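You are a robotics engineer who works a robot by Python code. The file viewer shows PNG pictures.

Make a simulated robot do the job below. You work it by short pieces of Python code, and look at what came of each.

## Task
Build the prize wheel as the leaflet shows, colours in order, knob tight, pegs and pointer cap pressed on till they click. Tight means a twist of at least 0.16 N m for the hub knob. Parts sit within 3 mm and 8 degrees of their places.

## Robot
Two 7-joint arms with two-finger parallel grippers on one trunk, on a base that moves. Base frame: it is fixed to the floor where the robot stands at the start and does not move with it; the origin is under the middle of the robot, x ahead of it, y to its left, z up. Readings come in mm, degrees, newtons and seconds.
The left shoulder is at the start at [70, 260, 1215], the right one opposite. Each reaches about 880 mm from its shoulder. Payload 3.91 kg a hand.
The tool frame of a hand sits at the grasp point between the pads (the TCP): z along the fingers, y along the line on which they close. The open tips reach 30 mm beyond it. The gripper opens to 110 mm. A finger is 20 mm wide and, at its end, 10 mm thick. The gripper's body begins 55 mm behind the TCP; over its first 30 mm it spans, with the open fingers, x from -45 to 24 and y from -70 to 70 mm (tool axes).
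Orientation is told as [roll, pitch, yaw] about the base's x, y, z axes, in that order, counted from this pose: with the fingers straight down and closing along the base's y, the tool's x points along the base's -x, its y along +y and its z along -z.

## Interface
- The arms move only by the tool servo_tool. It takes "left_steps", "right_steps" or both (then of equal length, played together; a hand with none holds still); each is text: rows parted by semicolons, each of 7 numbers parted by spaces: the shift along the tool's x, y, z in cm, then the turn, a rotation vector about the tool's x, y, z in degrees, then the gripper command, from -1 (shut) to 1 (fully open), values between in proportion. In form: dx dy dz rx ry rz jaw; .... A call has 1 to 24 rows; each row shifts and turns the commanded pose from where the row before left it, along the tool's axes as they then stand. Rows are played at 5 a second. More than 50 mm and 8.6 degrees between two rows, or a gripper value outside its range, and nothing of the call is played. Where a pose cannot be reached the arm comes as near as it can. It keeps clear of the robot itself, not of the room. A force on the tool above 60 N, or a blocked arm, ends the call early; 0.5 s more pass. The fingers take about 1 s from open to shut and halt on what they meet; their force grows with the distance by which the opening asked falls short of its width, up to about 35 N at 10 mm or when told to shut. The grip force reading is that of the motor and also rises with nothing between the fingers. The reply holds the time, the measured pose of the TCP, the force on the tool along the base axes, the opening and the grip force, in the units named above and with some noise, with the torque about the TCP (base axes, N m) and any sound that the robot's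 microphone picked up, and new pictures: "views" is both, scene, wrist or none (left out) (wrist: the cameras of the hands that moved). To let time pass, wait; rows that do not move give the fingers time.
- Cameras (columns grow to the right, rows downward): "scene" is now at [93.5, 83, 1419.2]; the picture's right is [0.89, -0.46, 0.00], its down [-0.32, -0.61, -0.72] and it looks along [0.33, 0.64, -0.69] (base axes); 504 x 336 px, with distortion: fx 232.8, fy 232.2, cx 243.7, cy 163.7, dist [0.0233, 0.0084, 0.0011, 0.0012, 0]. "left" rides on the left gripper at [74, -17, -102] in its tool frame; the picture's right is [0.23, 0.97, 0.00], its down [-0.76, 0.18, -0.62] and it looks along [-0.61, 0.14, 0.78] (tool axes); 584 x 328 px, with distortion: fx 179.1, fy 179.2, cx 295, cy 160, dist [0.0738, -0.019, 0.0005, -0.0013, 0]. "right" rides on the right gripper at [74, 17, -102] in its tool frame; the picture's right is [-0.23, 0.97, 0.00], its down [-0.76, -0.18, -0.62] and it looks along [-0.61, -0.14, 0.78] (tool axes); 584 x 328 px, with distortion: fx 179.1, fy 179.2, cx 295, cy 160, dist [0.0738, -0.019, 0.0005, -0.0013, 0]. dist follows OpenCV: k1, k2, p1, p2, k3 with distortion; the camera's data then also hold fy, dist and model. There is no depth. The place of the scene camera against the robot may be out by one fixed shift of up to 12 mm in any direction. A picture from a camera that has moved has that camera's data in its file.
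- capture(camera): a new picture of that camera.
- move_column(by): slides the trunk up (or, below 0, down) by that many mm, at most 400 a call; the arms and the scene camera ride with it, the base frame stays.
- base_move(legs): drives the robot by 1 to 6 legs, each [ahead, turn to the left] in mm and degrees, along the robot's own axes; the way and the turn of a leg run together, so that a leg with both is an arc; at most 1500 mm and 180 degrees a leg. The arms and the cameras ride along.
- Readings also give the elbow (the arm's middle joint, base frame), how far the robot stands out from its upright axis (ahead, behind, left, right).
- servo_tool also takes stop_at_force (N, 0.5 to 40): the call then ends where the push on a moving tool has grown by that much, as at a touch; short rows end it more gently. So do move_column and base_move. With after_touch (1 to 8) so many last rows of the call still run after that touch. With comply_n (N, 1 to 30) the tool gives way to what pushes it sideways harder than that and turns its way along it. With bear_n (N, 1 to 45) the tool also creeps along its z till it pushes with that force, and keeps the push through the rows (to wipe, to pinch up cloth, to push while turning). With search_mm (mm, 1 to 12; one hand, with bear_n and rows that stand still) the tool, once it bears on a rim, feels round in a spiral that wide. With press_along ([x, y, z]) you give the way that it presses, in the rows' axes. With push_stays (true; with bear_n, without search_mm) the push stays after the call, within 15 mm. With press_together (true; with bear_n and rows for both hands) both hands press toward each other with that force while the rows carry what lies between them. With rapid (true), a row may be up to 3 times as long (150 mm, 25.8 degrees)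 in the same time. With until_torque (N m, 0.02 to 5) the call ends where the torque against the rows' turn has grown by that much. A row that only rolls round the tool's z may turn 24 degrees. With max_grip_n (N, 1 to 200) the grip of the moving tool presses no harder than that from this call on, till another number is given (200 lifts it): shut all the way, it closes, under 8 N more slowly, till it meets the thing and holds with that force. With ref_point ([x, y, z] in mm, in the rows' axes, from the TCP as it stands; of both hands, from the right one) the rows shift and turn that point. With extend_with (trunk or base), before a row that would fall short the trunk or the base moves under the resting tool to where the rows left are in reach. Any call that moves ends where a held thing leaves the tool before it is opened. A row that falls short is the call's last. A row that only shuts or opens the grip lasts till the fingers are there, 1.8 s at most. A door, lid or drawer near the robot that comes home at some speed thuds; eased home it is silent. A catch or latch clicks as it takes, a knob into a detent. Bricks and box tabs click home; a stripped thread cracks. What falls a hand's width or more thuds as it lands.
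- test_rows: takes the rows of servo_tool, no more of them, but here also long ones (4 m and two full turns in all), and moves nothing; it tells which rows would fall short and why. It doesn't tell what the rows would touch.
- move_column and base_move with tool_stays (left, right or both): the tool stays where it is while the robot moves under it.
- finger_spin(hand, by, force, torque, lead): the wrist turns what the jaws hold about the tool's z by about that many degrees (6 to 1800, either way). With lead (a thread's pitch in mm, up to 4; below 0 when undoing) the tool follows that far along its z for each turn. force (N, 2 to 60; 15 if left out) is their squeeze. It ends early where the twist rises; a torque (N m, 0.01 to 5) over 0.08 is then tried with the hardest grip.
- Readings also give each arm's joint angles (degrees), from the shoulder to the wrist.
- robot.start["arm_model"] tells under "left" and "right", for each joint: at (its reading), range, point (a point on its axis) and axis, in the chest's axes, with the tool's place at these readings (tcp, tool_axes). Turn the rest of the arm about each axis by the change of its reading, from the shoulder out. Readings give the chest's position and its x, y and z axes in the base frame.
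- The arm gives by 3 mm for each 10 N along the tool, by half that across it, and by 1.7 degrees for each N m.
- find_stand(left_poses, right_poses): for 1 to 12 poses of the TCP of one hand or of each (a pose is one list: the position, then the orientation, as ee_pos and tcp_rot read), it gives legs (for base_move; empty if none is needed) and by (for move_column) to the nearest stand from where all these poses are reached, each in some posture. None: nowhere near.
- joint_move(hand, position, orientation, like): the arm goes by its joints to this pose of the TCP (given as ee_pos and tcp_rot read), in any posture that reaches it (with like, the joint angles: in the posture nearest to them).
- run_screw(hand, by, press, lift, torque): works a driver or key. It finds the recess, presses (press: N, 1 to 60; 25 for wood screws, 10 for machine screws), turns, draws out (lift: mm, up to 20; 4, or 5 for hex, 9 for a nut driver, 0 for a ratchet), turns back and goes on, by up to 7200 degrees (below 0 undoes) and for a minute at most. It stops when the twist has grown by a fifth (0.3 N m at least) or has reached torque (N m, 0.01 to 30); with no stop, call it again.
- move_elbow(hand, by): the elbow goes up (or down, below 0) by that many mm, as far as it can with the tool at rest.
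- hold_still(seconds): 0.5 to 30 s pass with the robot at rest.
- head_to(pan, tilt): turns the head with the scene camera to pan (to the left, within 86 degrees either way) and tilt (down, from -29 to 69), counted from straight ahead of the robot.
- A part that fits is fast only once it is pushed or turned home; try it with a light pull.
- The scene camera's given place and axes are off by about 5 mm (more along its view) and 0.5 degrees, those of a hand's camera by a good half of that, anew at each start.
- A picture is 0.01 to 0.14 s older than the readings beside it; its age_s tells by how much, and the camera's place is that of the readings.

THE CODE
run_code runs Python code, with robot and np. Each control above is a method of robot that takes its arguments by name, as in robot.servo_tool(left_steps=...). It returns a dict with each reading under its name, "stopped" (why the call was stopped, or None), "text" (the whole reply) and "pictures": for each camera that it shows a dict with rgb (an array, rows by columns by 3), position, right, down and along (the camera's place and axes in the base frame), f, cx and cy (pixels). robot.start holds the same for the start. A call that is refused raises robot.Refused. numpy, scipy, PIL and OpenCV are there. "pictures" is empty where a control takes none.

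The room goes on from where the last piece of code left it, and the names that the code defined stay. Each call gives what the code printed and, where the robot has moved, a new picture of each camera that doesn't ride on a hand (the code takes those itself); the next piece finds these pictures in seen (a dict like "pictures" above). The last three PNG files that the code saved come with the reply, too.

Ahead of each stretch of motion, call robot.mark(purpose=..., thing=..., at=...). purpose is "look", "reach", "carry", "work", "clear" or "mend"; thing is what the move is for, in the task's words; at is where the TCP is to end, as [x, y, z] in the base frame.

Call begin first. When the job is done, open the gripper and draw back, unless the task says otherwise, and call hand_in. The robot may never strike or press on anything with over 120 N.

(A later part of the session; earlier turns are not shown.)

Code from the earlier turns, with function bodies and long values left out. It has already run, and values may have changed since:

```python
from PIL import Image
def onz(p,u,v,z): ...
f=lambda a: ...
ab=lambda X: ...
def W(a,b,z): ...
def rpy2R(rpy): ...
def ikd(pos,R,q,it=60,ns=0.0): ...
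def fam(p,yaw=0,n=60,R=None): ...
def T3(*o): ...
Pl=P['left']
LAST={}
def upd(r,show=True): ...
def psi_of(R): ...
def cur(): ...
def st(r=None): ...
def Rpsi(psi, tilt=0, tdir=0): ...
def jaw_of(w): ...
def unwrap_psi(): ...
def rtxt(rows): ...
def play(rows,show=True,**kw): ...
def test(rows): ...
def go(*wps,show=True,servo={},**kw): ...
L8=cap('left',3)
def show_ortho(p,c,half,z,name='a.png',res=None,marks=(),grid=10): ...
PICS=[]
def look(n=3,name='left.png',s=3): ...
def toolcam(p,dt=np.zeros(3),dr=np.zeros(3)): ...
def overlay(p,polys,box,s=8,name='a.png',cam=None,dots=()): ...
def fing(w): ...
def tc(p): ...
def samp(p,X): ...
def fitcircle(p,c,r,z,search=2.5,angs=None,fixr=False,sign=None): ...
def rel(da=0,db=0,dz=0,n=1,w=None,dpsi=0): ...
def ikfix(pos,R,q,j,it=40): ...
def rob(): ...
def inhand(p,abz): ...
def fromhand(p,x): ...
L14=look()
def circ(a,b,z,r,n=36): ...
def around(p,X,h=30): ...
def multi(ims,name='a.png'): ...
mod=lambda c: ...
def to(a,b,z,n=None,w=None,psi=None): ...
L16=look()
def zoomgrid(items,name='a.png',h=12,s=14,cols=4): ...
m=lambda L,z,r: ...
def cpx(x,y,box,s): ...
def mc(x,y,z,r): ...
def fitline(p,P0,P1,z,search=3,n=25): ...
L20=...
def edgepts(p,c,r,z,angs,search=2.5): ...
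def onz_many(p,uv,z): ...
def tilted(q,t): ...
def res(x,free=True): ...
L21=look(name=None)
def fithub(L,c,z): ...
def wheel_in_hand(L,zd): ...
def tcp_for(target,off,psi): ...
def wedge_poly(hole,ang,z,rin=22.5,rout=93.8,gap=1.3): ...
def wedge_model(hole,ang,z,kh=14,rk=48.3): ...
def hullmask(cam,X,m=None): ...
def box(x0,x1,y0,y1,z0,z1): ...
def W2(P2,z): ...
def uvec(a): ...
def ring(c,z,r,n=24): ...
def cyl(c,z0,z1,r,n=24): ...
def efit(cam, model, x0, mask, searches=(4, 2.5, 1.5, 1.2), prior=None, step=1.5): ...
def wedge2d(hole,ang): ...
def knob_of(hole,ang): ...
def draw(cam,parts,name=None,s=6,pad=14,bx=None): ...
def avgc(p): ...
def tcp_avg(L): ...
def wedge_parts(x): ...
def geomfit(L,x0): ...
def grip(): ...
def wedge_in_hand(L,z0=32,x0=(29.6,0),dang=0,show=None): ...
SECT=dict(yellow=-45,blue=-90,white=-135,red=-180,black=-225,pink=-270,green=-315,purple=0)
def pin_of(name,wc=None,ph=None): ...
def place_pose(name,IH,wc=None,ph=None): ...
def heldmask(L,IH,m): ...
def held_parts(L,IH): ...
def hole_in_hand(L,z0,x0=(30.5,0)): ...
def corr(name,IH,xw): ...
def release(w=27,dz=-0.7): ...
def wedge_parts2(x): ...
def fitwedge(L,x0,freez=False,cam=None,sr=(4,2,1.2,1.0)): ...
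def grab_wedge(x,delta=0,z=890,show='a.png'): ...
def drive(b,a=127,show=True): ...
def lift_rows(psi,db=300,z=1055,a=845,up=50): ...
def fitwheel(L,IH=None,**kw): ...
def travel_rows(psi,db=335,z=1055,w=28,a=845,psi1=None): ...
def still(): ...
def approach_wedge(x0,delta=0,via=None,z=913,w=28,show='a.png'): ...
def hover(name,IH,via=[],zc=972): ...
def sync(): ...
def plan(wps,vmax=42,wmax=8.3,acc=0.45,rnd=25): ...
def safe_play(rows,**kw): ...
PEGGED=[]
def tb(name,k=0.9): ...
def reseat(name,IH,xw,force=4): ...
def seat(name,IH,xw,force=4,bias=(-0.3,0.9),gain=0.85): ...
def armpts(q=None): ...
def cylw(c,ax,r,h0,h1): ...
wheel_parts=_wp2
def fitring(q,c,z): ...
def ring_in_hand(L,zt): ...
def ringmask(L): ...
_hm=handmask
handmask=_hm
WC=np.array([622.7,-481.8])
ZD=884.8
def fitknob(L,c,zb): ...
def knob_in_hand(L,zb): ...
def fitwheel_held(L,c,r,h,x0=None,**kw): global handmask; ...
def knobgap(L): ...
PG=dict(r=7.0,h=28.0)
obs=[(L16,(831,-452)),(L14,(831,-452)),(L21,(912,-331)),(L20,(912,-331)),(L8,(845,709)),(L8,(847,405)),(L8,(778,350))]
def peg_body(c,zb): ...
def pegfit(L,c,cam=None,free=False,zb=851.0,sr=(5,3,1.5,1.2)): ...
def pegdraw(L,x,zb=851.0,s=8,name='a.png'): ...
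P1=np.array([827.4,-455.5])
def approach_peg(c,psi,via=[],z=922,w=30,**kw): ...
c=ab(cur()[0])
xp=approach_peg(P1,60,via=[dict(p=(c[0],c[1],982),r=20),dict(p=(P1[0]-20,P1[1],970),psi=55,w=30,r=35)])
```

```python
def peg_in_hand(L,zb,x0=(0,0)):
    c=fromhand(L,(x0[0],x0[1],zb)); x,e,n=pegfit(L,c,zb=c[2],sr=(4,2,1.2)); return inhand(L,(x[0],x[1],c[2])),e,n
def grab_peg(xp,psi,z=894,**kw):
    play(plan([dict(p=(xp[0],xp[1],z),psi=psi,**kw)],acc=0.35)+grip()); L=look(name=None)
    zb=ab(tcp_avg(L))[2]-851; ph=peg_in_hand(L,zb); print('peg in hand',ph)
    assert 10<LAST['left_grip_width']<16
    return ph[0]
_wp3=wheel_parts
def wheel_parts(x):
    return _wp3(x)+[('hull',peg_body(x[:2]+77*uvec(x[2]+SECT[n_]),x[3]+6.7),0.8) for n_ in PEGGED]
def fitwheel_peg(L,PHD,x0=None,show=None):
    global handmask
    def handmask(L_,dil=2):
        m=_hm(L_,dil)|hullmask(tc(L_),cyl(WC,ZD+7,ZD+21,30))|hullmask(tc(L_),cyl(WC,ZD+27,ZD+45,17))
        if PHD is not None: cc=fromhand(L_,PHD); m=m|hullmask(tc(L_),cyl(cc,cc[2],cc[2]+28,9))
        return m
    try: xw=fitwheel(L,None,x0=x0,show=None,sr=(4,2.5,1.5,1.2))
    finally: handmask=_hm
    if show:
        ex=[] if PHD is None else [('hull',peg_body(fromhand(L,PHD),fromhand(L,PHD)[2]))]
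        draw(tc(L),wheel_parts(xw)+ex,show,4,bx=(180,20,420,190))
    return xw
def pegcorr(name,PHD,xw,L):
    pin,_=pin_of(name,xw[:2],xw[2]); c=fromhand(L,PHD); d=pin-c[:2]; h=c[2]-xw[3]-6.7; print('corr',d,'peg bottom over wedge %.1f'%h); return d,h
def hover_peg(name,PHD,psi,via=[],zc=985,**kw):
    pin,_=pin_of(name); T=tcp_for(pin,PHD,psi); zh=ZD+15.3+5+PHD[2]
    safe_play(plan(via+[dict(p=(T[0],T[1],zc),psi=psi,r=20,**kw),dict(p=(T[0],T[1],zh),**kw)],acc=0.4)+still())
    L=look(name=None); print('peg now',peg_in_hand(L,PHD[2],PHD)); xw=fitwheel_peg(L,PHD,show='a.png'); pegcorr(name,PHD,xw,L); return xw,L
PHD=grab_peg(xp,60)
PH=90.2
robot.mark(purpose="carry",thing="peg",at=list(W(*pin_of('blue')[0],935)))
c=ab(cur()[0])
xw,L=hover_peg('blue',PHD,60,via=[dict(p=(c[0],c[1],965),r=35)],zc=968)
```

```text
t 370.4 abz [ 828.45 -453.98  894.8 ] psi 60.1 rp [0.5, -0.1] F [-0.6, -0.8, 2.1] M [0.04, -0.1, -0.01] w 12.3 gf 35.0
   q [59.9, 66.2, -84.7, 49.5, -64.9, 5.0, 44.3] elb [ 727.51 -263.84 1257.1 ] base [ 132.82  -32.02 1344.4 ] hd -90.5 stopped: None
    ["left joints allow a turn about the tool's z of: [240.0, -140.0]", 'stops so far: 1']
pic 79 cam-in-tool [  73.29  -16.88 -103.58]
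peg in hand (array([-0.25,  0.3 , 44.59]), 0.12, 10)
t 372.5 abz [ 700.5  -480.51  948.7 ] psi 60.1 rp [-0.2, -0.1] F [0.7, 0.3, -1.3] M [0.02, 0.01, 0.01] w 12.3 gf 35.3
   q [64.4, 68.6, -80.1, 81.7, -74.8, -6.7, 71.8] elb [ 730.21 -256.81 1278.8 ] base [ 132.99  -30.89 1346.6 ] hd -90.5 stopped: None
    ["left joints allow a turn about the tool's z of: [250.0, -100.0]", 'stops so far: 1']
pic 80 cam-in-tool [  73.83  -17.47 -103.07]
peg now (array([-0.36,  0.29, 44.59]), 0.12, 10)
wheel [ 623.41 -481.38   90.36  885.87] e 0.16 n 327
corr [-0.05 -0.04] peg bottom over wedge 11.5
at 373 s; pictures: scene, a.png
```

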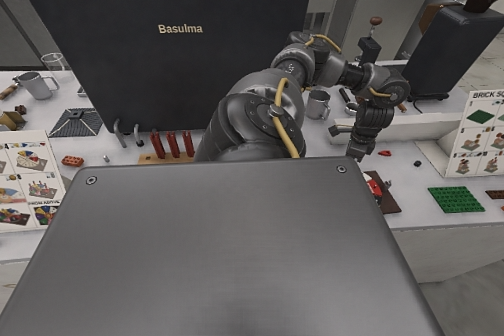

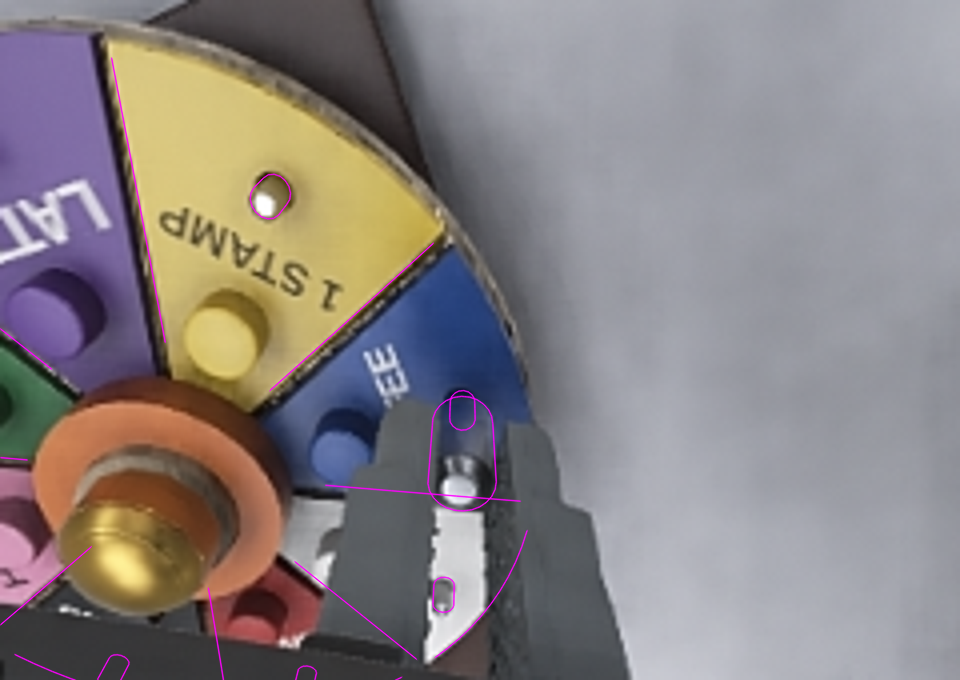

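```python
def lower_peg(name,PHD,xw,L,bias=(-0.3,0.6),gain=0.85):
    d,h=pegcorr(name,PHD,xw,L); d=d*gain+np.array(bias)
    r=play(rel(d[0],d[1],-1,1)+rel(0,0,-(h+2),5),stop_at_force=4)
    L=look(name=None); x2=fitwheel_peg(L,PHD,x0=xw,show='a.png'); d,h=pegcorr(name,PHD,x2,L); return x2,L,d,h
xw,L,d,h=lower_peg('blue',PHD,xw,L)
```

```text
corr [-0.05 -0.04] peg bottom over wedge 11.5
t 374.2 abz [ 699.97 -480.8   940.6 ] psi 60.0 rp [-0.4, -0.2] F [-0.6, -0.3, -0.4] M [-0.03, 0.02, 0.01] w 12.3 gf 34.7
   q [63.6, 68.0, -80.1, 80.7, -73.9, -6.8, 71.2] elb [ 732.51 -256.2  1276.6 ] base [ 133.56  -31.49 1346.7 ] hd -90.5 stopped: stopped in row 6 (left hand): the force on the tool changed by as much as was asked; the commanded pose now lies on the row's line, as far along as the tool got
    ["left joints allow a turn about the tool's z of: [250.0, -100.0]", 'stops so far: 1', "stopped in row 6 (left hand): the force on the tool changed by as much as was asked; the commanded pose now lies on the row's line, as far along as the tool got"]
pic 81 cam-in-tool [  73.31  -18.03 -102.93]
wheel [ 623.62 -480.04   89.99  886.  ] e 0.15 n 320
corr [0.86 1.08] peg bottom over wedge 3.3
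at 374 s; pictures: scene, a.png
```

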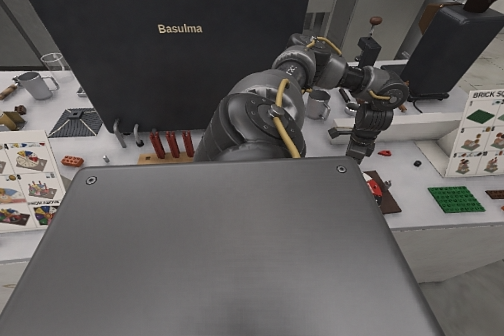

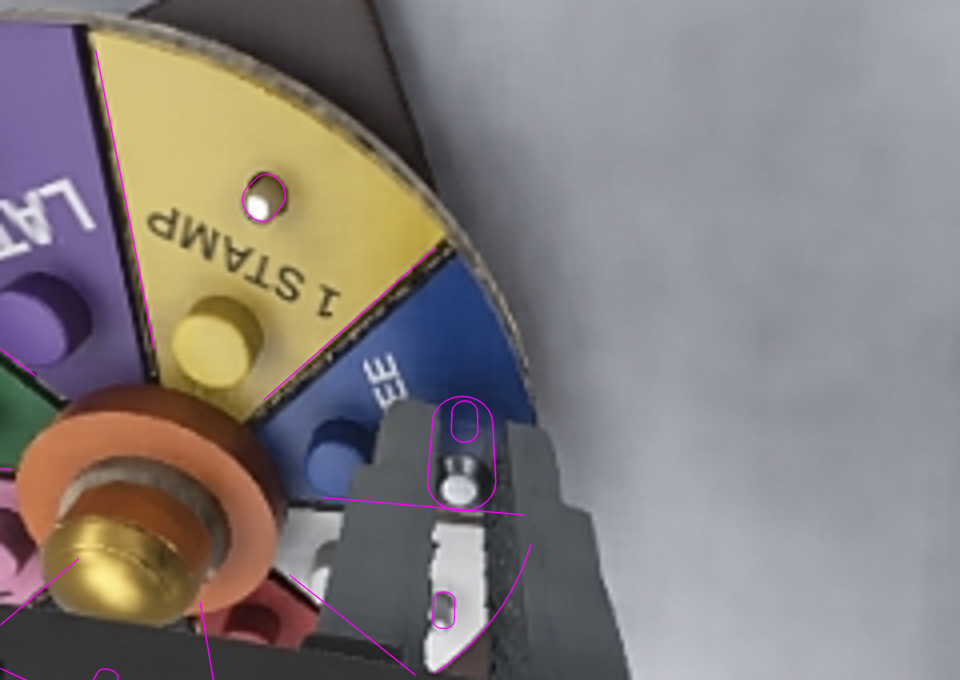

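```python
robot.mark(purpose="work",thing="peg",at=list(W(700,-481,937)))
r=play(still()*6,bear_n=20)
L=look(name=None); xw=fitwheel_peg(L,PHD,x0=xw,show=None); d,h=pegcorr('blue',PHD,xw,L); print(peg_in_hand(L,PHD[2],PHD))
```

```text
t 375.6 abz [ 701.07 -481.33  933.2 ] psi 60.4 rp [0.2, -0.4] F [2.4, 3.0, 19.4] M [-0.01, -0.09, 0.01] w 12.3 gf 35.4
   q [62.5, 67.7, -80.1, 80.1, -72.3, -7.3, 70.9] elb [ 731.03 -258.87 1271.7 ] base [ 131.56  -28.14 1346.8 ] hd -90.5 stopped: None
    ["left joints allow a turn about the tool's z of: [250.0, -100.0]", 'heard: snap', 'stops so far: 1']
pic 82 cam-in-tool [  73.89  -19.55 -104.49]
wheel [ 627.22 -480.35   90.77  889.24] e 0.17 n 319
corr [3.02 2.72] peg bottom over wedge -7.3
(array([ 1.53, -0.39, 44.58]), 0.14, 8)
at 376 s; pictures: scene
```

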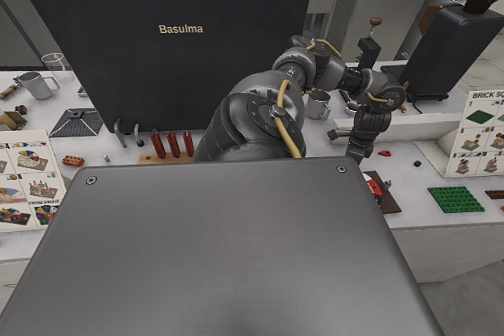

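```python
L=look(name='left.png',s=2)
print(ab(L['tp']), ab(tcp_avg(L)), PHD)
```

```text
pic 83 cam-in-tool [  73.89  -19.55 -104.49]
[ 701.07 -481.33  933.2 ] [ 699.94 -480.74  934.44] [-0.25  0.3  44.59]
at 376 s; pictures: left.png
```

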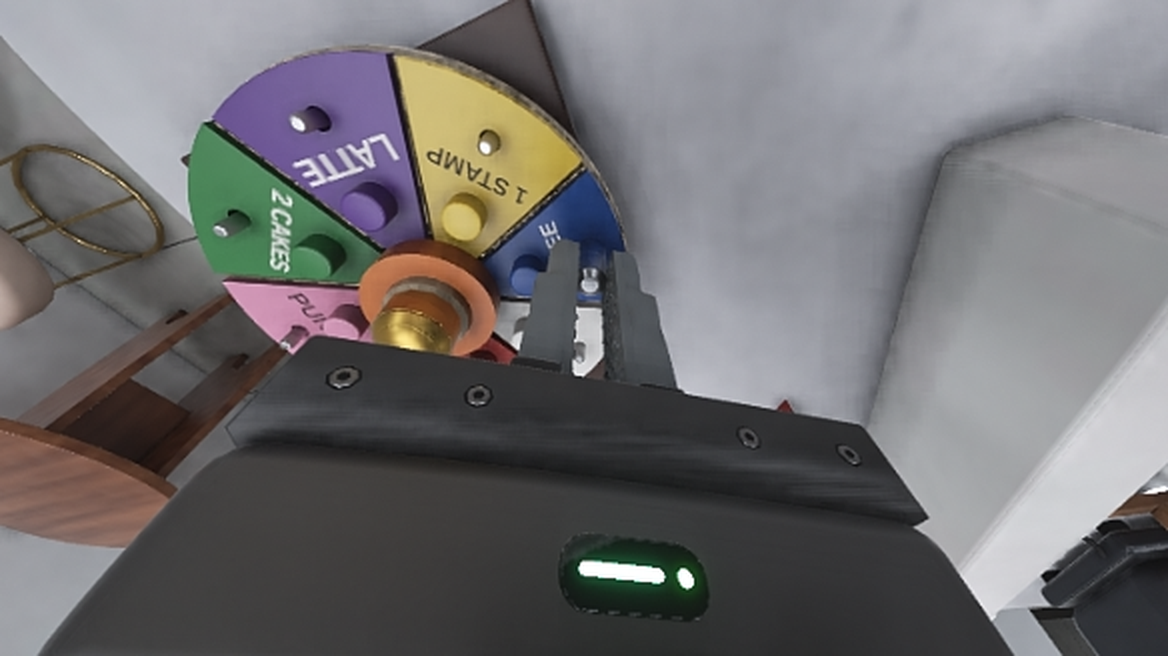

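```python
r=upd(robot.hold_still(seconds=0.5)); print(LAST['left_mean force'])
L=look(name=None); print(ab(L['tp']),ab(tcp_avg(L)))
print('peg now',peg_in_hand(L,PHD[2],PHD)); x2=fitwheel_peg(L,PHD,show='a.png'); print(x2); pegcorr('blue',PHD,x2,L)
```

```text
t 376.1 abz [ 701.03 -481.24  933.2 ] psi 60.4 rp [0.2, -0.4] F [1.5, 3.4, 18.9] M [0.02, -0.11, 0.03] w 12.3 gf 35.0
   q [62.5, 67.7, -80.1, 80.1, -72.3, -7.2, 70.9] elb [ 729.43 -263.57 1271.6 ] base [ 131.69  -28.18 1346.7 ] hd -90.5 stopped: None
    ['stops so far: 1']
[2.0, 3.21, 18.89]
pic 84 cam-in-tool [  73.84  -19.46 -104.49]
[ 701.03 -481.24  933.2 ] [ 699.91 -480.69  934.44]
peg now (array([ 1.51, -0.47, 44.58]), 0.2, 8)
wheel [ 627.22 -480.29   90.83  889.26] e 0.18 n 309
[ 627.22 -480.29   90.83  889.26]
corr [3.07 2.78] peg bottom over wedge -7.3
at 376 s; pictures: scene, a.png
```

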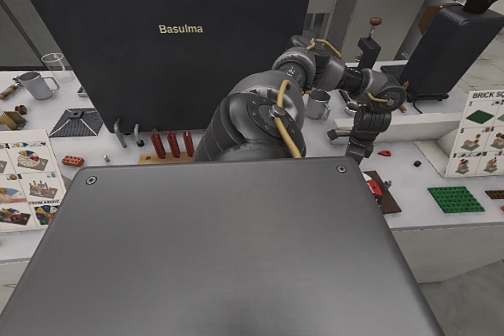

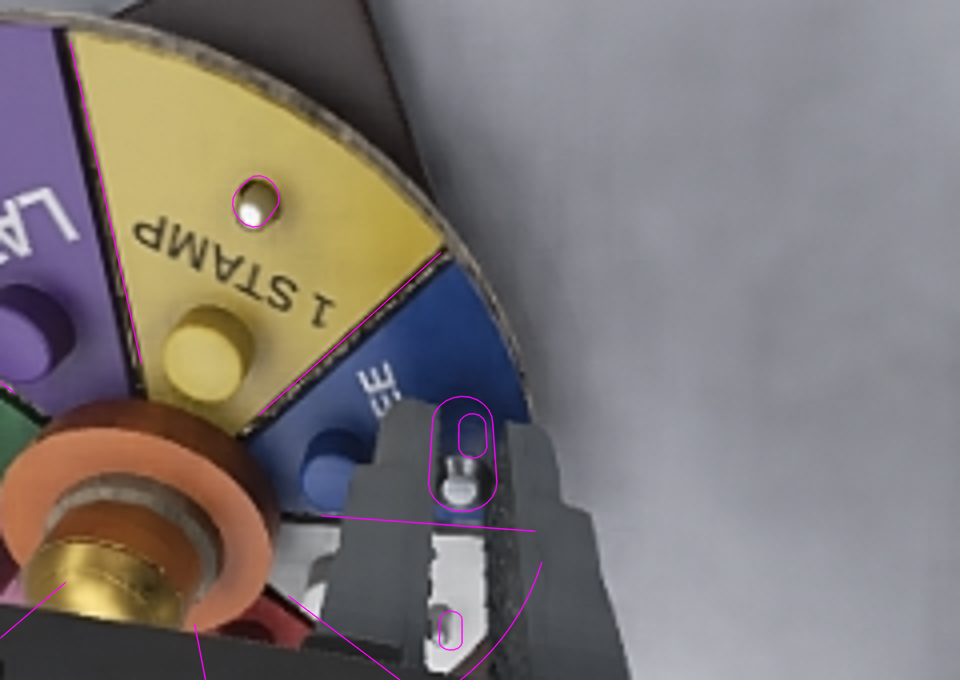

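```python
robot.mark(purpose='work',thing='peg (light pull check)',at=list(map(float,W(701,-481.3,935))))
r=play(rel(0,0,4.6,3)+still()*2); print(LAST['left_mean force'])
L=look(name='left.png',s=2); print(ab(L['tp']),ab(tcp_avg(L)))
x2=fitwheel_peg(L,PHD,show='a.png'); print(x2); pegcorr('blue',PHD,x2,L)
```

```text
t 377.3 abz [ 700.92 -481.87  933.4 ] psi 60.5 rp [0.4, -0.2] F [1.6, 1.6, 10.3] M [-0.02, -0.08, 0.01] w 12.3 gf 34.8
   q [62.5, 67.7, -80.0, 80.2, -72.7, -7.5, 71.3] elb [ 729.43 -263.57 1271.6 ] base [ 131.95  -30.67 1346.8 ] hd -90.5 stopped: None
    ["left joints allow a turn about the tool's z of: [250.0, -100.0]", 'stops so far: 1']
[1.68, 2.03, 9.79]
pic 85 cam-in-tool [  73.67  -18.62 -103.39]
[ 700.92 -481.87  933.4 ] [ 700.13 -481.61  934.09]
wheel [ 626.64 -480.51   90.33  888.34] e 0.15 n 313
[ 626.64 -480.51   90.33  888.34]
corr [2.39 2.46] peg bottom over wedge -6.2
at 377 s; pictures: scene, left.png, a.png
```

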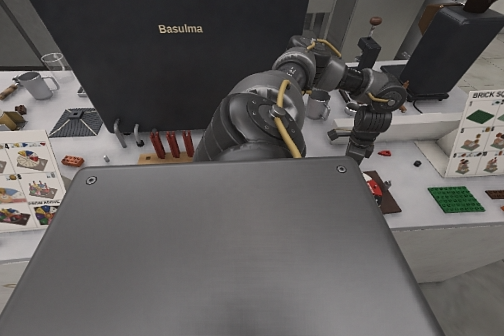

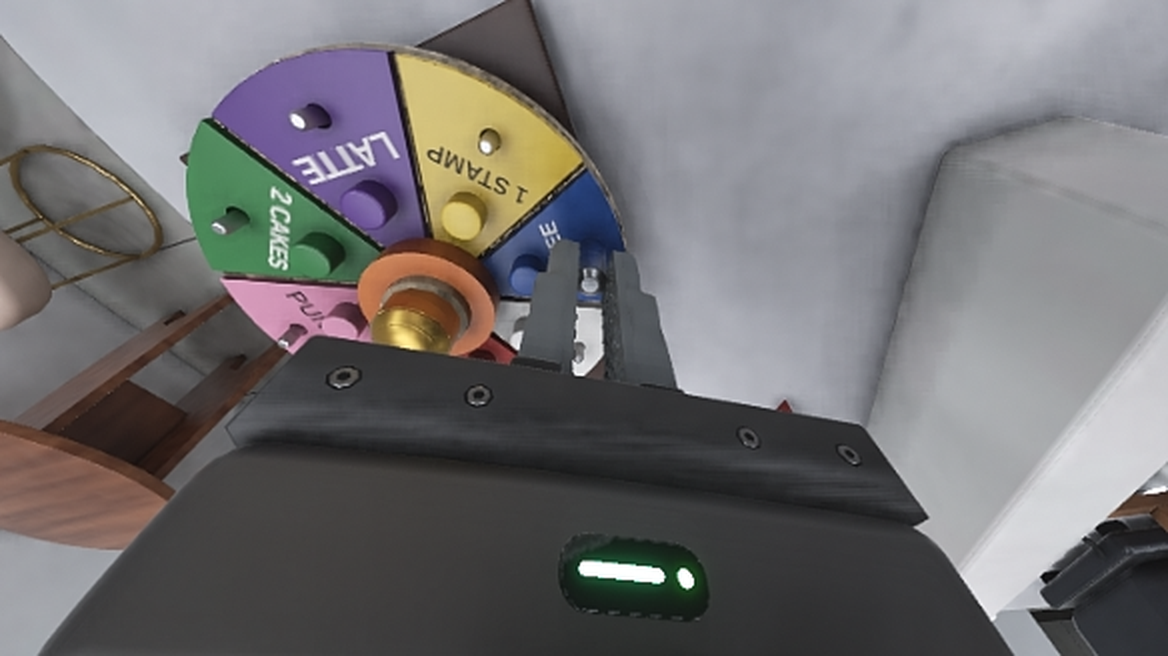

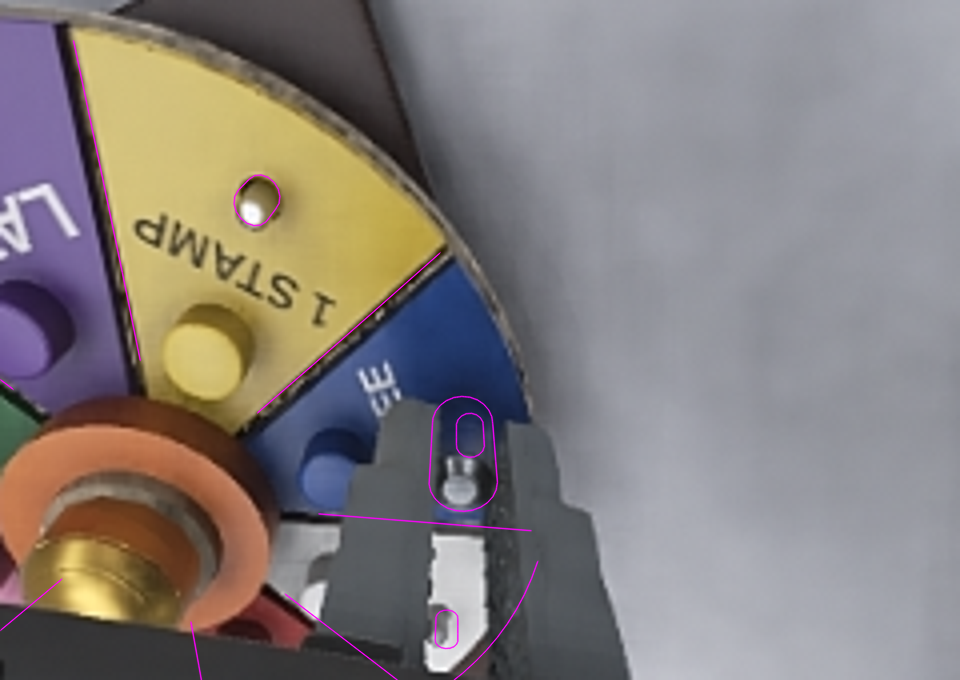

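```python
r=play(rel(0,0,6.0,4)+still()*2); print(LAST['left_mean force'])
L=look(name='left.png',s=2); print(ab(L['tp']),ab(tcp_avg(L)))
x2=fitwheel_peg(L,PHD,show='a.png'); print(x2); pegcorr('blue',PHD,x2,L)
```

```text
t 378.6 abz [ 698.87 -480.27  934.8 ] psi 60.2 rp [0.0, 0.1] F [0.4, 1.6, -0.4] M [0.0, -0.04, 0.0] w 12.3 gf 35.1
   q [62.8, 67.8, -79.8, 80.8, -73.5, -7.5, 71.6] elb [ 730.62 -259.57 1274.2 ] base [ 133.08  -30.84 1346.2 ] hd -90.5 stopped: None
    ["left joints allow a turn about the tool's z of: [250.0, -100.0]", 'stops so far: 1']
[0.43, 0.45, -0.01]
pic 86 cam-in-tool [  73.69  -18.23 -105.07]
[ 698.87 -480.27  934.8 ] [ 698.26 -480.1   936.34]
wheel [ 622.48 -480.86   91.02  884.51] e 0.15 n 324
[ 622.48 -480.86   91.02  884.51]
corr [0.43 1.08] peg bottom over wedge -1.0
at 379 s; pictures: scene, left.png, a.png
```

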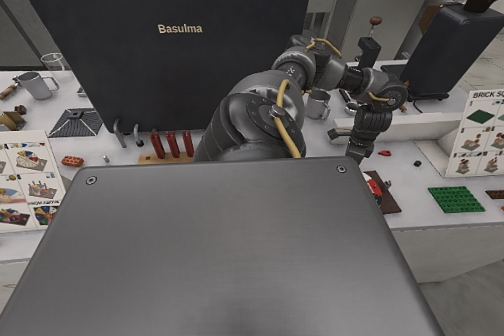

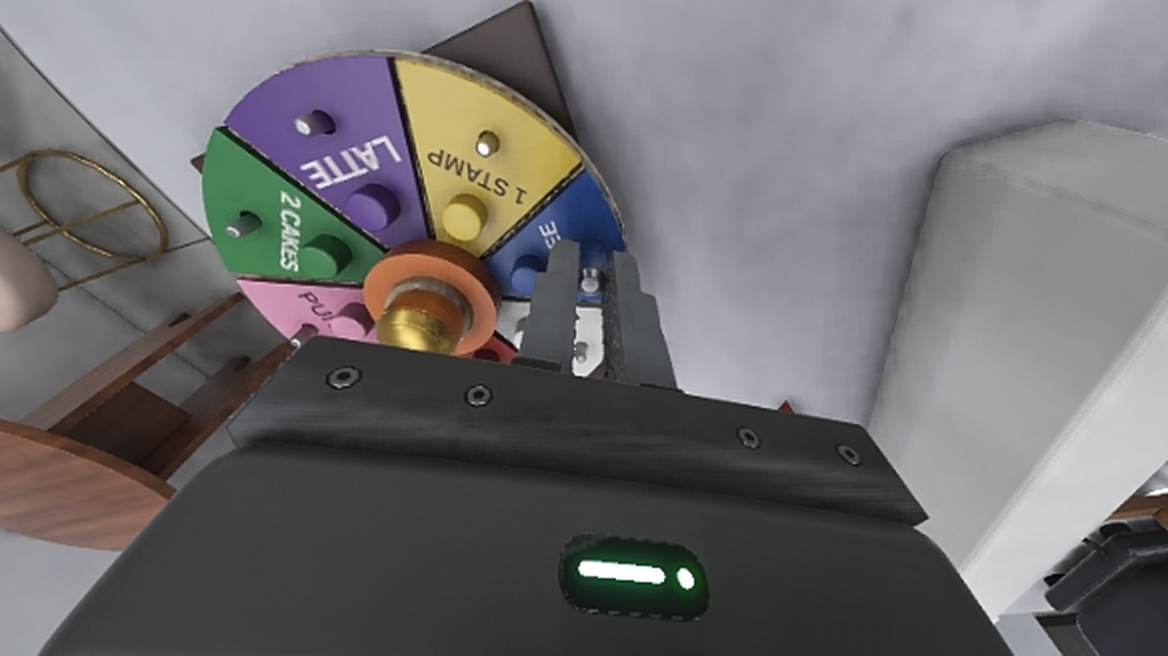

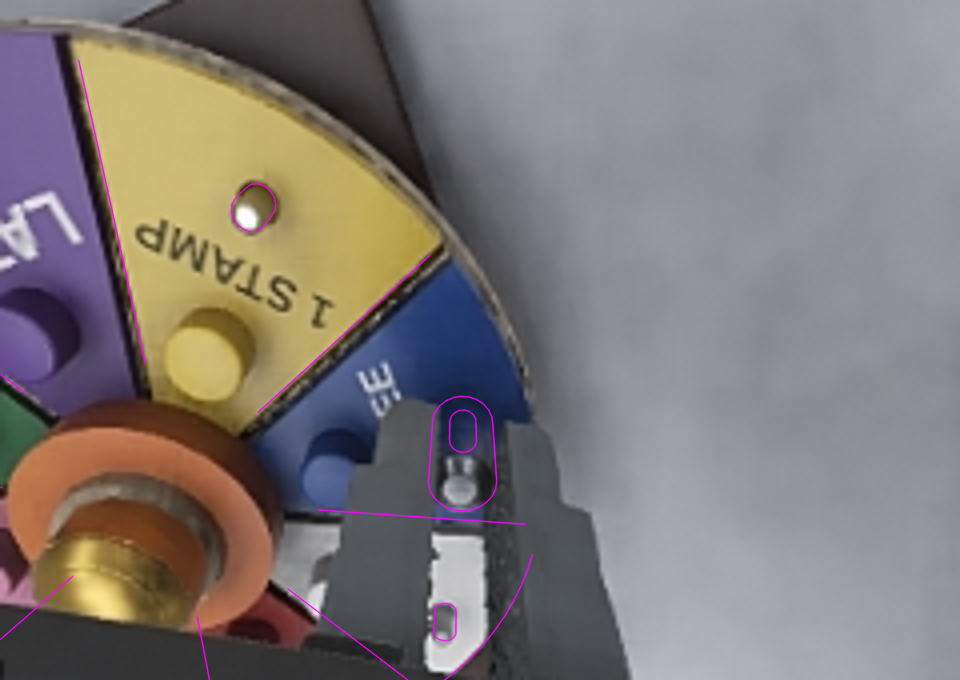

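```python
def crop(p,bx,s):
    im=Image.fromarray(p['rgb']).crop(bx); return im.resize((im.width*s,im.height*s),Image.LANCZOS)
ims=[crop(PICS[i],(80,0,330,190),3) for i in (82,84,85,86)]
o=Image.new('RGB',(1500,1140))
for k,im in enumerate(ims): o.paste(im,((k%2)*750,(k//2)*570))
o.save('a.png')
L=PICS[86]
for u,v in [(265,1),(95.5,80.5)]:
    print(ab(onz(tc(L),u,v,859)))
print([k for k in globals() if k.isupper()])
for i in range(78,87): print(i,ab(PICS[i]['tp']))
```

```text
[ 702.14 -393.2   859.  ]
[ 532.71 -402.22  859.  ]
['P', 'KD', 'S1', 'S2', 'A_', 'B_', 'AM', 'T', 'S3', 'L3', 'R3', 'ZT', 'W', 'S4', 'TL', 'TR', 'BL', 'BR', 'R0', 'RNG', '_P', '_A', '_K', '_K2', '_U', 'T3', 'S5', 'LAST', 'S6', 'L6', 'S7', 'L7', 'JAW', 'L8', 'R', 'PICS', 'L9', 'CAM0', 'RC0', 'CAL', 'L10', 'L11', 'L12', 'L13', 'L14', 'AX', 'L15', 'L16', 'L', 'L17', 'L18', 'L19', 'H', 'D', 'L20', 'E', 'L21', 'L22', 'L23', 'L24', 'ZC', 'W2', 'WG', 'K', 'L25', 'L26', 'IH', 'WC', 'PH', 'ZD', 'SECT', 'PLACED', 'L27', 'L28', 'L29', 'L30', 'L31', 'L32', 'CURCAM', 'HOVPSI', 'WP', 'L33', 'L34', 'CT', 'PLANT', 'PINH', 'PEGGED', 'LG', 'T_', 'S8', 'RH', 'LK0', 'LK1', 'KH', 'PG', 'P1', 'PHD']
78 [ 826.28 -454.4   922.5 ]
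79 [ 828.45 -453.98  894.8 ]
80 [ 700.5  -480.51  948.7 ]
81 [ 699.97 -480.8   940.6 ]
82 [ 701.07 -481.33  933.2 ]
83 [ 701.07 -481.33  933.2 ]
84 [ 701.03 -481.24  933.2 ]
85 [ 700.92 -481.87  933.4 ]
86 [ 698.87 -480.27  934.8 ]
at 379 s; pictures: a.png
```

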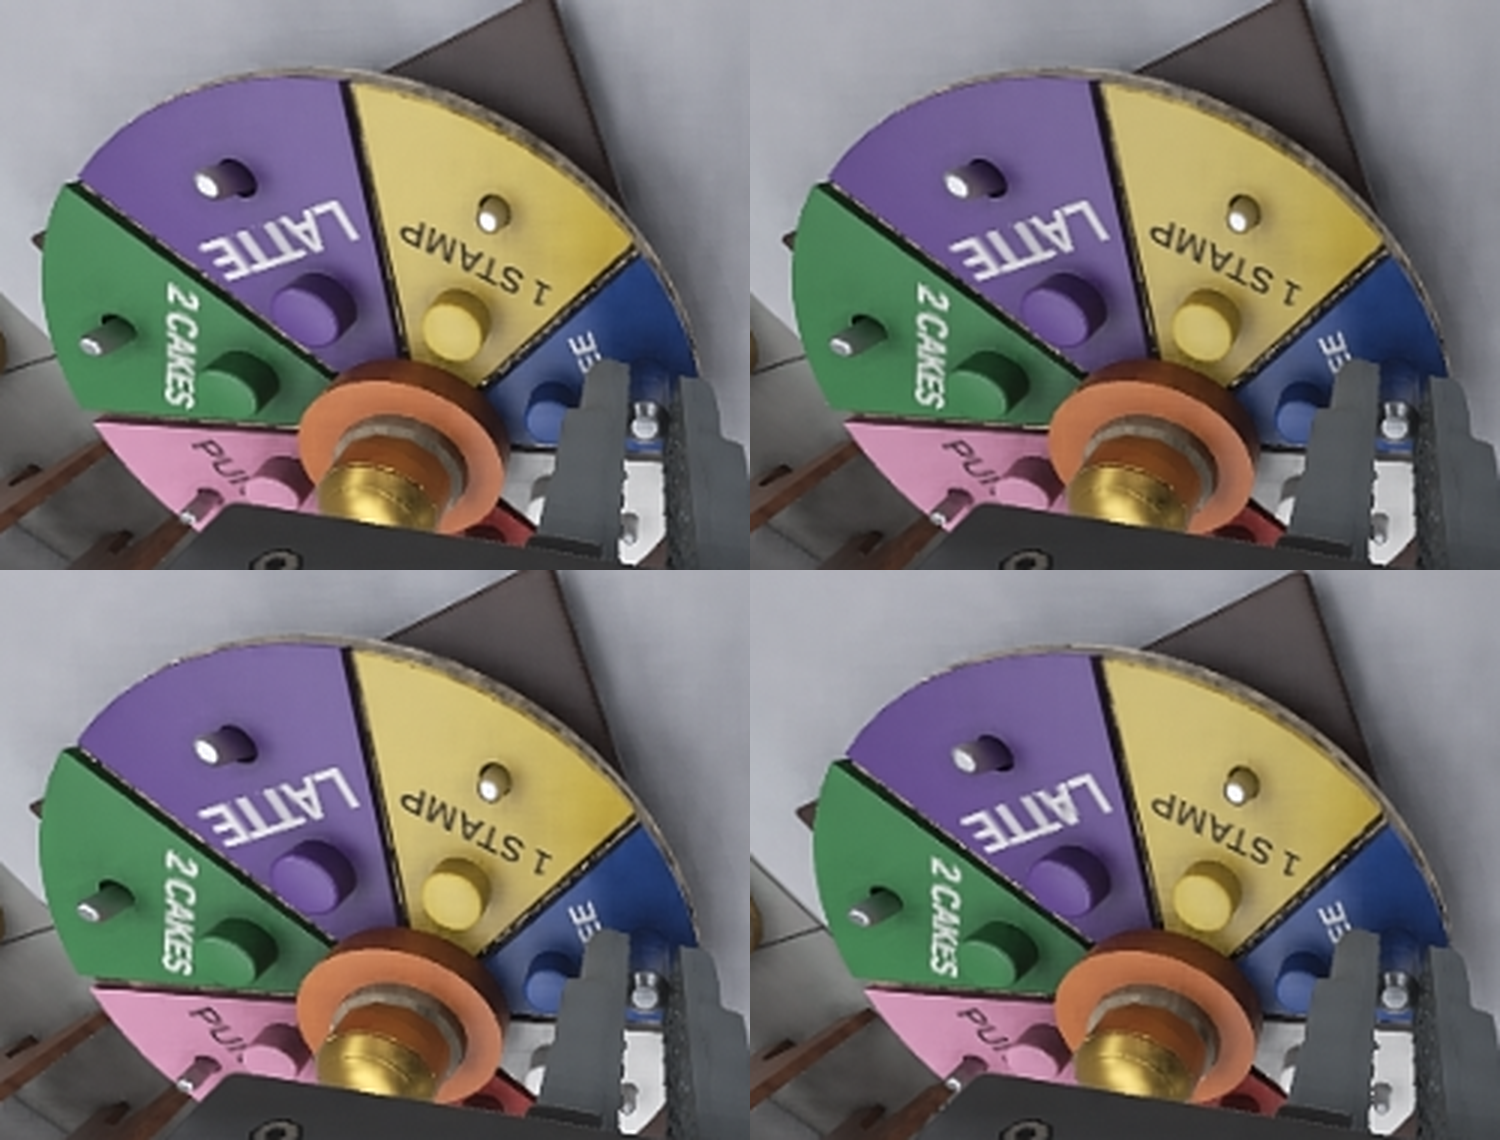

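```python
r=play(rel(0,0,4.0,4)+still()*2,stop_at_force=2.5); print(LAST.get('left_mean force'))
L=look(name=None); print(ab(L['tp']),ab(tcp_avg(L)))
x2=fitwheel_peg(L,PHD,show='a.png'); print(x2); pegcorr('blue',PHD,x2,L)
```

```text
t 380.1 abz [ 699.64 -481.22  937.8 ] psi 60.2 rp [0.0, 0.1] F [-0.1, -0.6, 0.0] M [0.0, 0.0, 0.01] w 12.3 gf 35.1
   q [63.0, 67.7, -79.7, 80.4, -73.8, -7.3, 71.3] elb [ 729.83 -260.81 1273.6 ] base [ 132.81  -30.77 1346.3 ] hd -90.5 stopped: stopped in row 5 (left hand): the force on the tool changed by as much as was asked; the commanded pose now lies on the row's line, as far along as the tool got
    ["left joints allow a turn about the tool's z of: [250.0, -100.0]", 'stops so far: 1', "stopped in row 5 (left hand): the force on the tool changed by as much as was asked; the commanded pose now lies on the row's line, as far along as the tool got"]
[0.43, 0.45, -0.01]
pic 87 cam-in-tool [  73.    -16.31 -102.67]
[ 699.64 -481.22  937.8 ] [ 699.69 -481.82  938.14]
wheel [ 622.88 -480.53   89.8   884.73] e 0.19 n 280
[ 622.88 -480.53   89.8   884.73]
corr [0.07 0.71] peg bottom over wedge 1.8
at 380 s; pictures: scene, a.png
```

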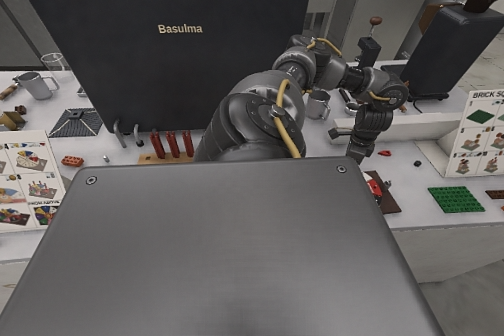

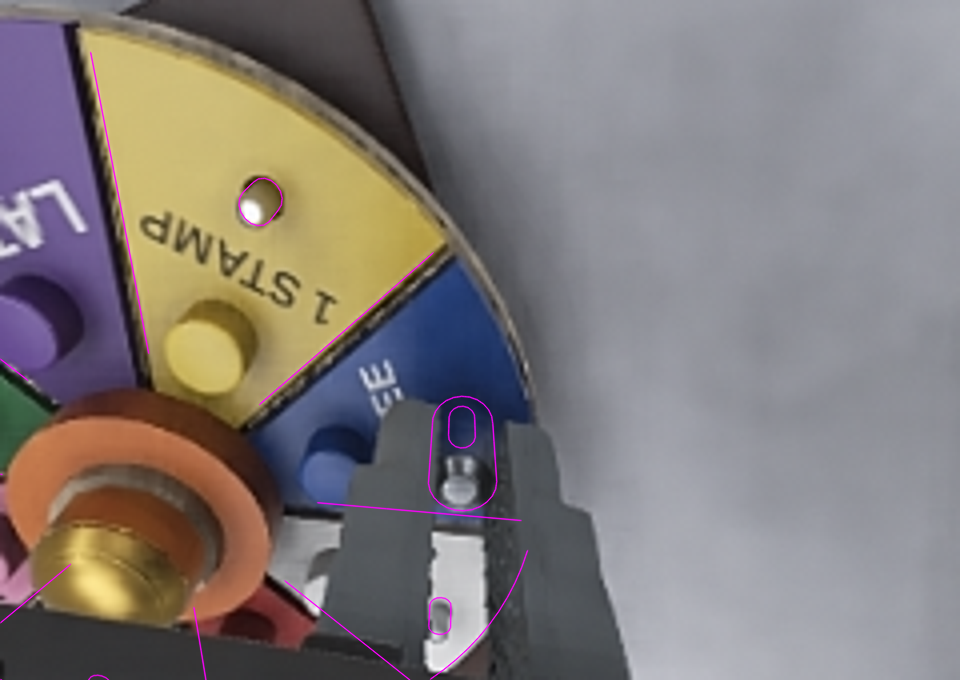

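```python
robot.mark(purpose='clear',thing='peg',at=list(map(float,W(700,-481,936))))
release(w=26,dz=-2.5); PEGGED.append('blue')
robot.mark(purpose='reach',thing='peg',at=list(map(float,W(910,-335,894))))
rows=plan([dict(p=(701,-480,975),r=20),dict(p=(850,-365,975),psi=170,r=30),dict(p=(895,-337,930),psi=178,w=30)],acc=0.4)
print(len(rows)); print(robot.test_rows(left_steps=rtxt(rows))['text'])
```

```text
18
every row is in reach
at 381 s; pictures: scene
```

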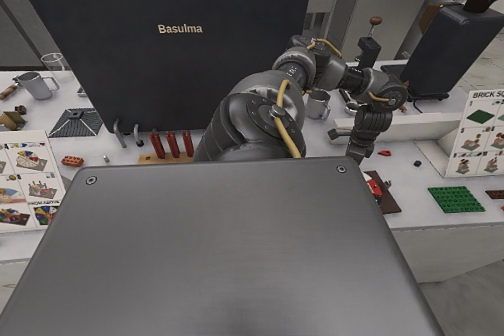

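```python
st()
assert LAST['left_grip_width']>18
safe_play(rows+[np.r_[0,0,0,0,0,0,rows[-1][6]]]); L=look(name='left.png',s=2)
zb=851+ab(L['tp'])[2]-ab(tcp_avg(L))[2]
x,e,n=pegfit(L,(910,-335),zb=zb); print(x,e,n); pegdraw(L,x,zb,6)
```

```text
t 380.9 abz [ 699.36 -481.14  935.8 ] psi 60.2 rp [-0.1, 0.1] F [1.1, 0.2, 0.3] M [0.01, -0.01, 0.02] w 26.4 gf 0.2
   q [62.7, 67.7, -79.7, 80.4, -73.4, -7.3, 71.3] elb [ 731.57 -257.19 1272.6 ] base [ 132.77  -30.9  1346.3 ] hd -90.5 stopped: None
    ["left joints allow a turn about the tool's z of: [250.0, -100.0]", 'stops so far: 1']
t 385.2 abz [ 893.04 -338.61  929.2 ] psi 178.1 rp [0.0, 0.2] F [1.3, 0.6, -0.1] M [-0.03, -0.03, 0.01] w 29.7 gf 0.0
   q [48.7, 82.4, -78.5, 59.4, -61.8, 10.2, 157.4] elb [ 761.98 -169.58 1301.5 ] base [ 133.41  -32.04 1347.3 ] hd -90.5 stopped: None
    ["left joints allow a turn about the tool's z of: [330.0, -10.0]", 'stops so far: 1']
pic 88 cam-in-tool [  72.17  -17.21 -102.25]
[ 907.58 -334.35] 0.09 39
at 385 s; pictures: scene, left.png, a.png
```

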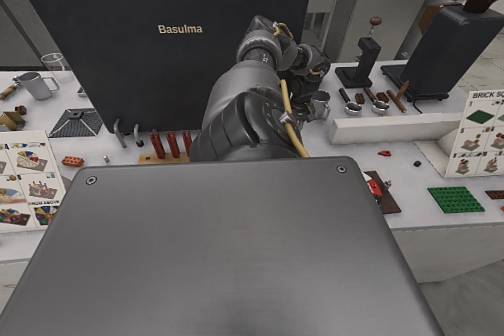

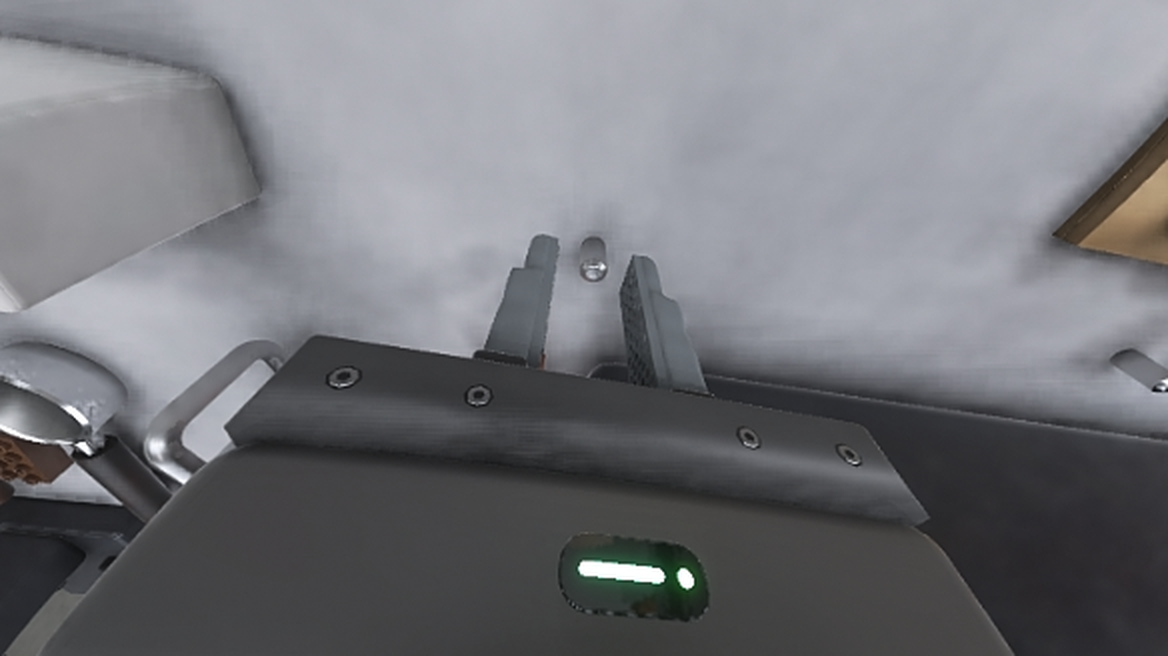

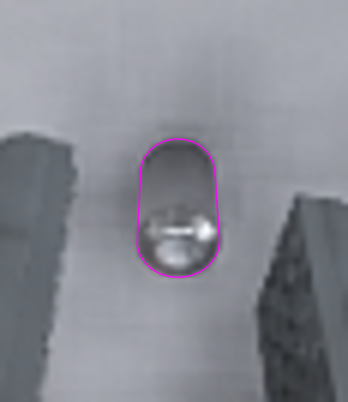

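```python
c=avgc(L)
for uv in [(305,182),(400,194),(583,217)]:
    print([ab(onz(c,*uv,z)).round(0) for z in (851,868)])
print('P3?',ab(onz(c,562,180,851)),ab(onz(c,580,192,878)))
print('board corner',ab(onz(c,527,118,851)))
```

```text
[array([ 997., -304.,  851.]), array([ 980., -308.,  868.])]
[array([ 993., -158.,  851.]), array([ 977., -176.,  868.])]
[array([985., 153., 851.]), array([969., 106., 868.])]
P3? [924.12  31.44 851.  ] [920.47  17.97 878.  ]
board corner [857.85 -97.79 851.  ]
at 385 s; pictures: none, as the robot has not moved
```

```python
PHD=grab_peg(x,178)
robot.mark(purpose='carry',thing='peg',at=list(map(float,W(*pin_of('white')[0],935))))
xw,L=hover_peg('white',PHD,125,via=[dict(p=(900,-336,950),r=25),dict(p=(850,-370,985),psi=170,r=30)])
```

```text
t 386.9 abz [ 908.96 -332.85  895.6 ] psi 178.1 rp [0.2, -0.2] F [-0.4, 0.7, -0.3] M [0.03, 0.0, 0.0] w 12.4 gf 35.4
   q [45.3, 77.7, -80.2, 49.6, -57.6, 14.0, 153.7] elb [ 753.72 -184.45 1272.2 ] base [ 133.36  -31.95 1347.3 ] hd -90.5 stopped: None
    ["left joints allow a turn about the tool's z of: [340.0, -20.0]", 'stops so far: 1']
pic 89 cam-in-tool [  72.38  -16.49 -101.51]
peg in hand (array([ 3.44, -1.16, 44.34]), 0.22, 11)
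t 390.0 abz [ 680.48 -537.47  946.4 ] psi 124.8 rp [0.0, 0.1] F [-0.3, -0.2, 0.5] M [-0.01, 0.02, 0.01] w 12.4 gf 34.8
   q [75.5, 59.4, -94.9, 71.4, -71.2, -1.5, 137.3] elb [ 701.97 -314.05 1291.7 ] base [ 132.29  -32.09 1347.7 ] hd -90.5 stopped: None
    ["left joints allow a turn about the tool's z of: [320.0, -40.0]", 'stops so far: 1']
pic 90 cam-in-tool [  74.29  -17.81 -104.07]
peg now (array([ 2.45, -0.85, 44.34]), 0.22, 13)
wheel [ 623.4  -481.25   89.93  882.58] e 0.15 n 348
corr [ 0.26 -0.51] peg bottom over wedge 12.8
at 390 s; pictures: scene, a.png
```

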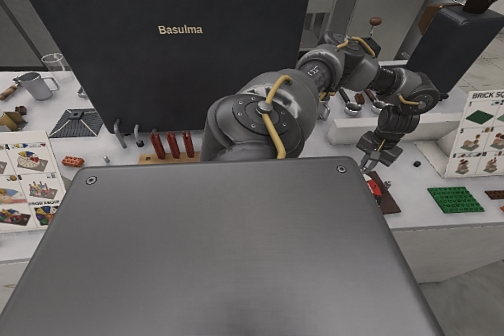

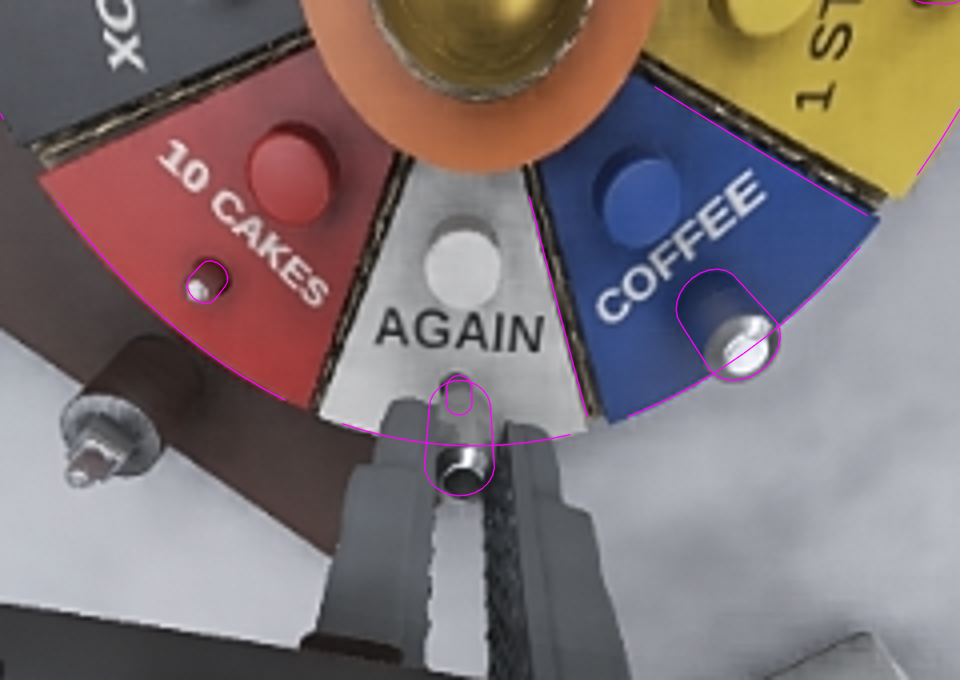

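```python
def pegview(L,P,s=10,bx=(275,100,315,155)):
    cc=fromhand(L,P); return draw(tc(L),[('hull',peg_body(cc,cc[2])),('loop',ring(cc,cc[2]+PG['h'],PG['r']-2.5))],None,s,bx=bx)
ims=[pegview(PICS[79],(-0.25,0.3,44.59)),pegview(PICS[80],(-0.25,0.3,44.59)),pegview(PICS[89],(2.5,0,44.34)),pegview(PICS[90],(2.5,0,44.34))]
print(type(ims[0]))
o=np.hstack([np.array(i) for i in ims]); Image.fromarray(o).save('a.png')
print(inhand(PICS[89],(x[0],x[1],851+ab(PICS[89]['tp'])[2]-ab(tcp_avg(PICS[89]))[2])), ab(tcp_avg(PICS[88]))-ab(PICS[88]['tp']), ab(tcp_avg(PICS[89]))-ab(PICS[89]['tp']))
```

```text
<class 'numpy.ndarray'>
[ 1.49 -1.7  44.35] [ 0.91 -0.14  0.12] [ 0.82  0.23 -0.24]
at 390 s; pictures: a.png
```

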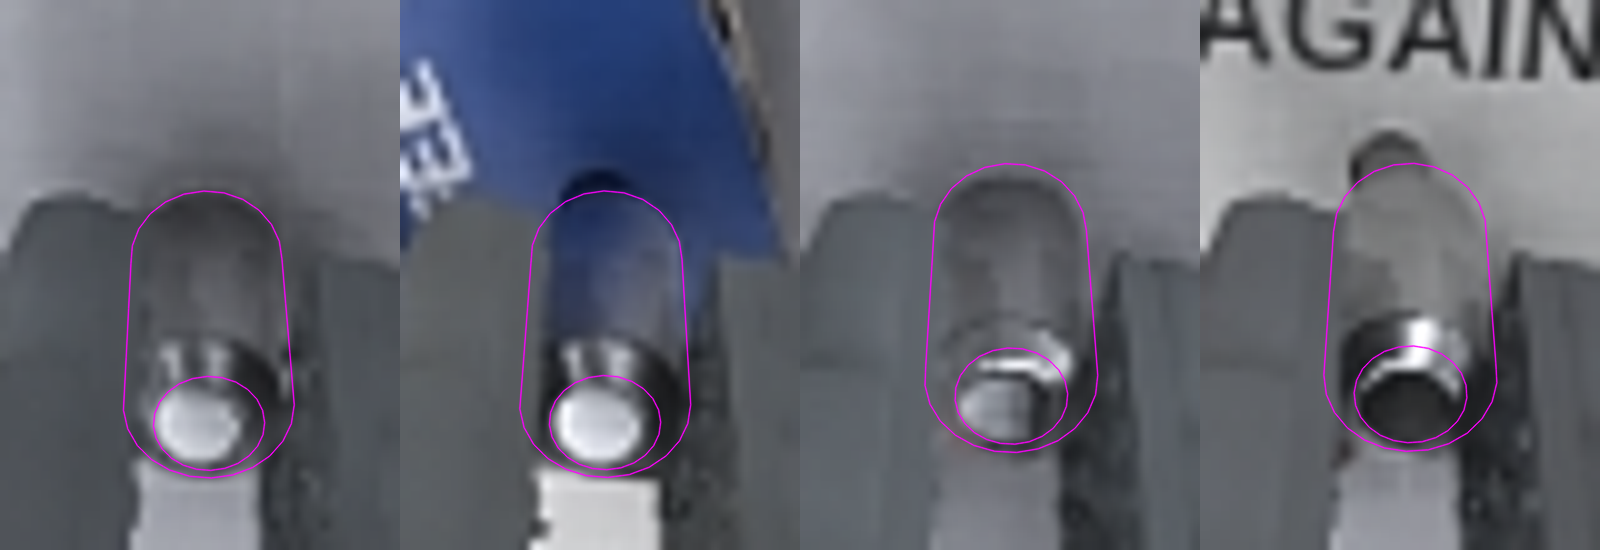

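```python
PHD=np.array([1.4,0.25,44.34]); pegcorr('white',PHD,xw,L)
xw,L,d,h=lower_peg('white',PHD,xw,L,bias=(0,0))
```

```text
corr [-2.06  0.35] peg bottom over wedge 12.8
corr [-2.06  0.35] peg bottom over wedge 12.8
t 391.6 abz [ 678.86 -536.43  941.7 ] psi 124.9 rp [0.0, 0.2] F [-0.9, 0.0, 0.1] M [-0.01, 0.06, 0.01] w 12.4 gf 34.9
   q [74.6, 59.0, -94.7, 71.1, -70.6, -1.6, 137.3] elb [ 699.58 -319.18 1290.5 ] base [ 132.55  -31.94 1347.6 ] hd -90.5 stopped: stopped in row 5 (left hand): the force on the tool changed by as much as was asked; the commanded pose now lies on the row's line, as far along as the tool got
    ["left joints allow a turn about the tool's z of: [320.0, -40.0]", 'stops so far: 1', "stopped in row 5 (left hand): the force on the tool changed by as much as was asked; the commanded pose now lies on the row's line, as far along as the tool got"]
pic 91 cam-in-tool [  73.82  -20.05 -103.74]
wheel [ 624.11 -480.61   90.03  884.03] e 0.14 n 365
corr [ 0.41 -0.02] peg bottom over wedge 6.6
at 392 s; pictures: scene, a.png
```

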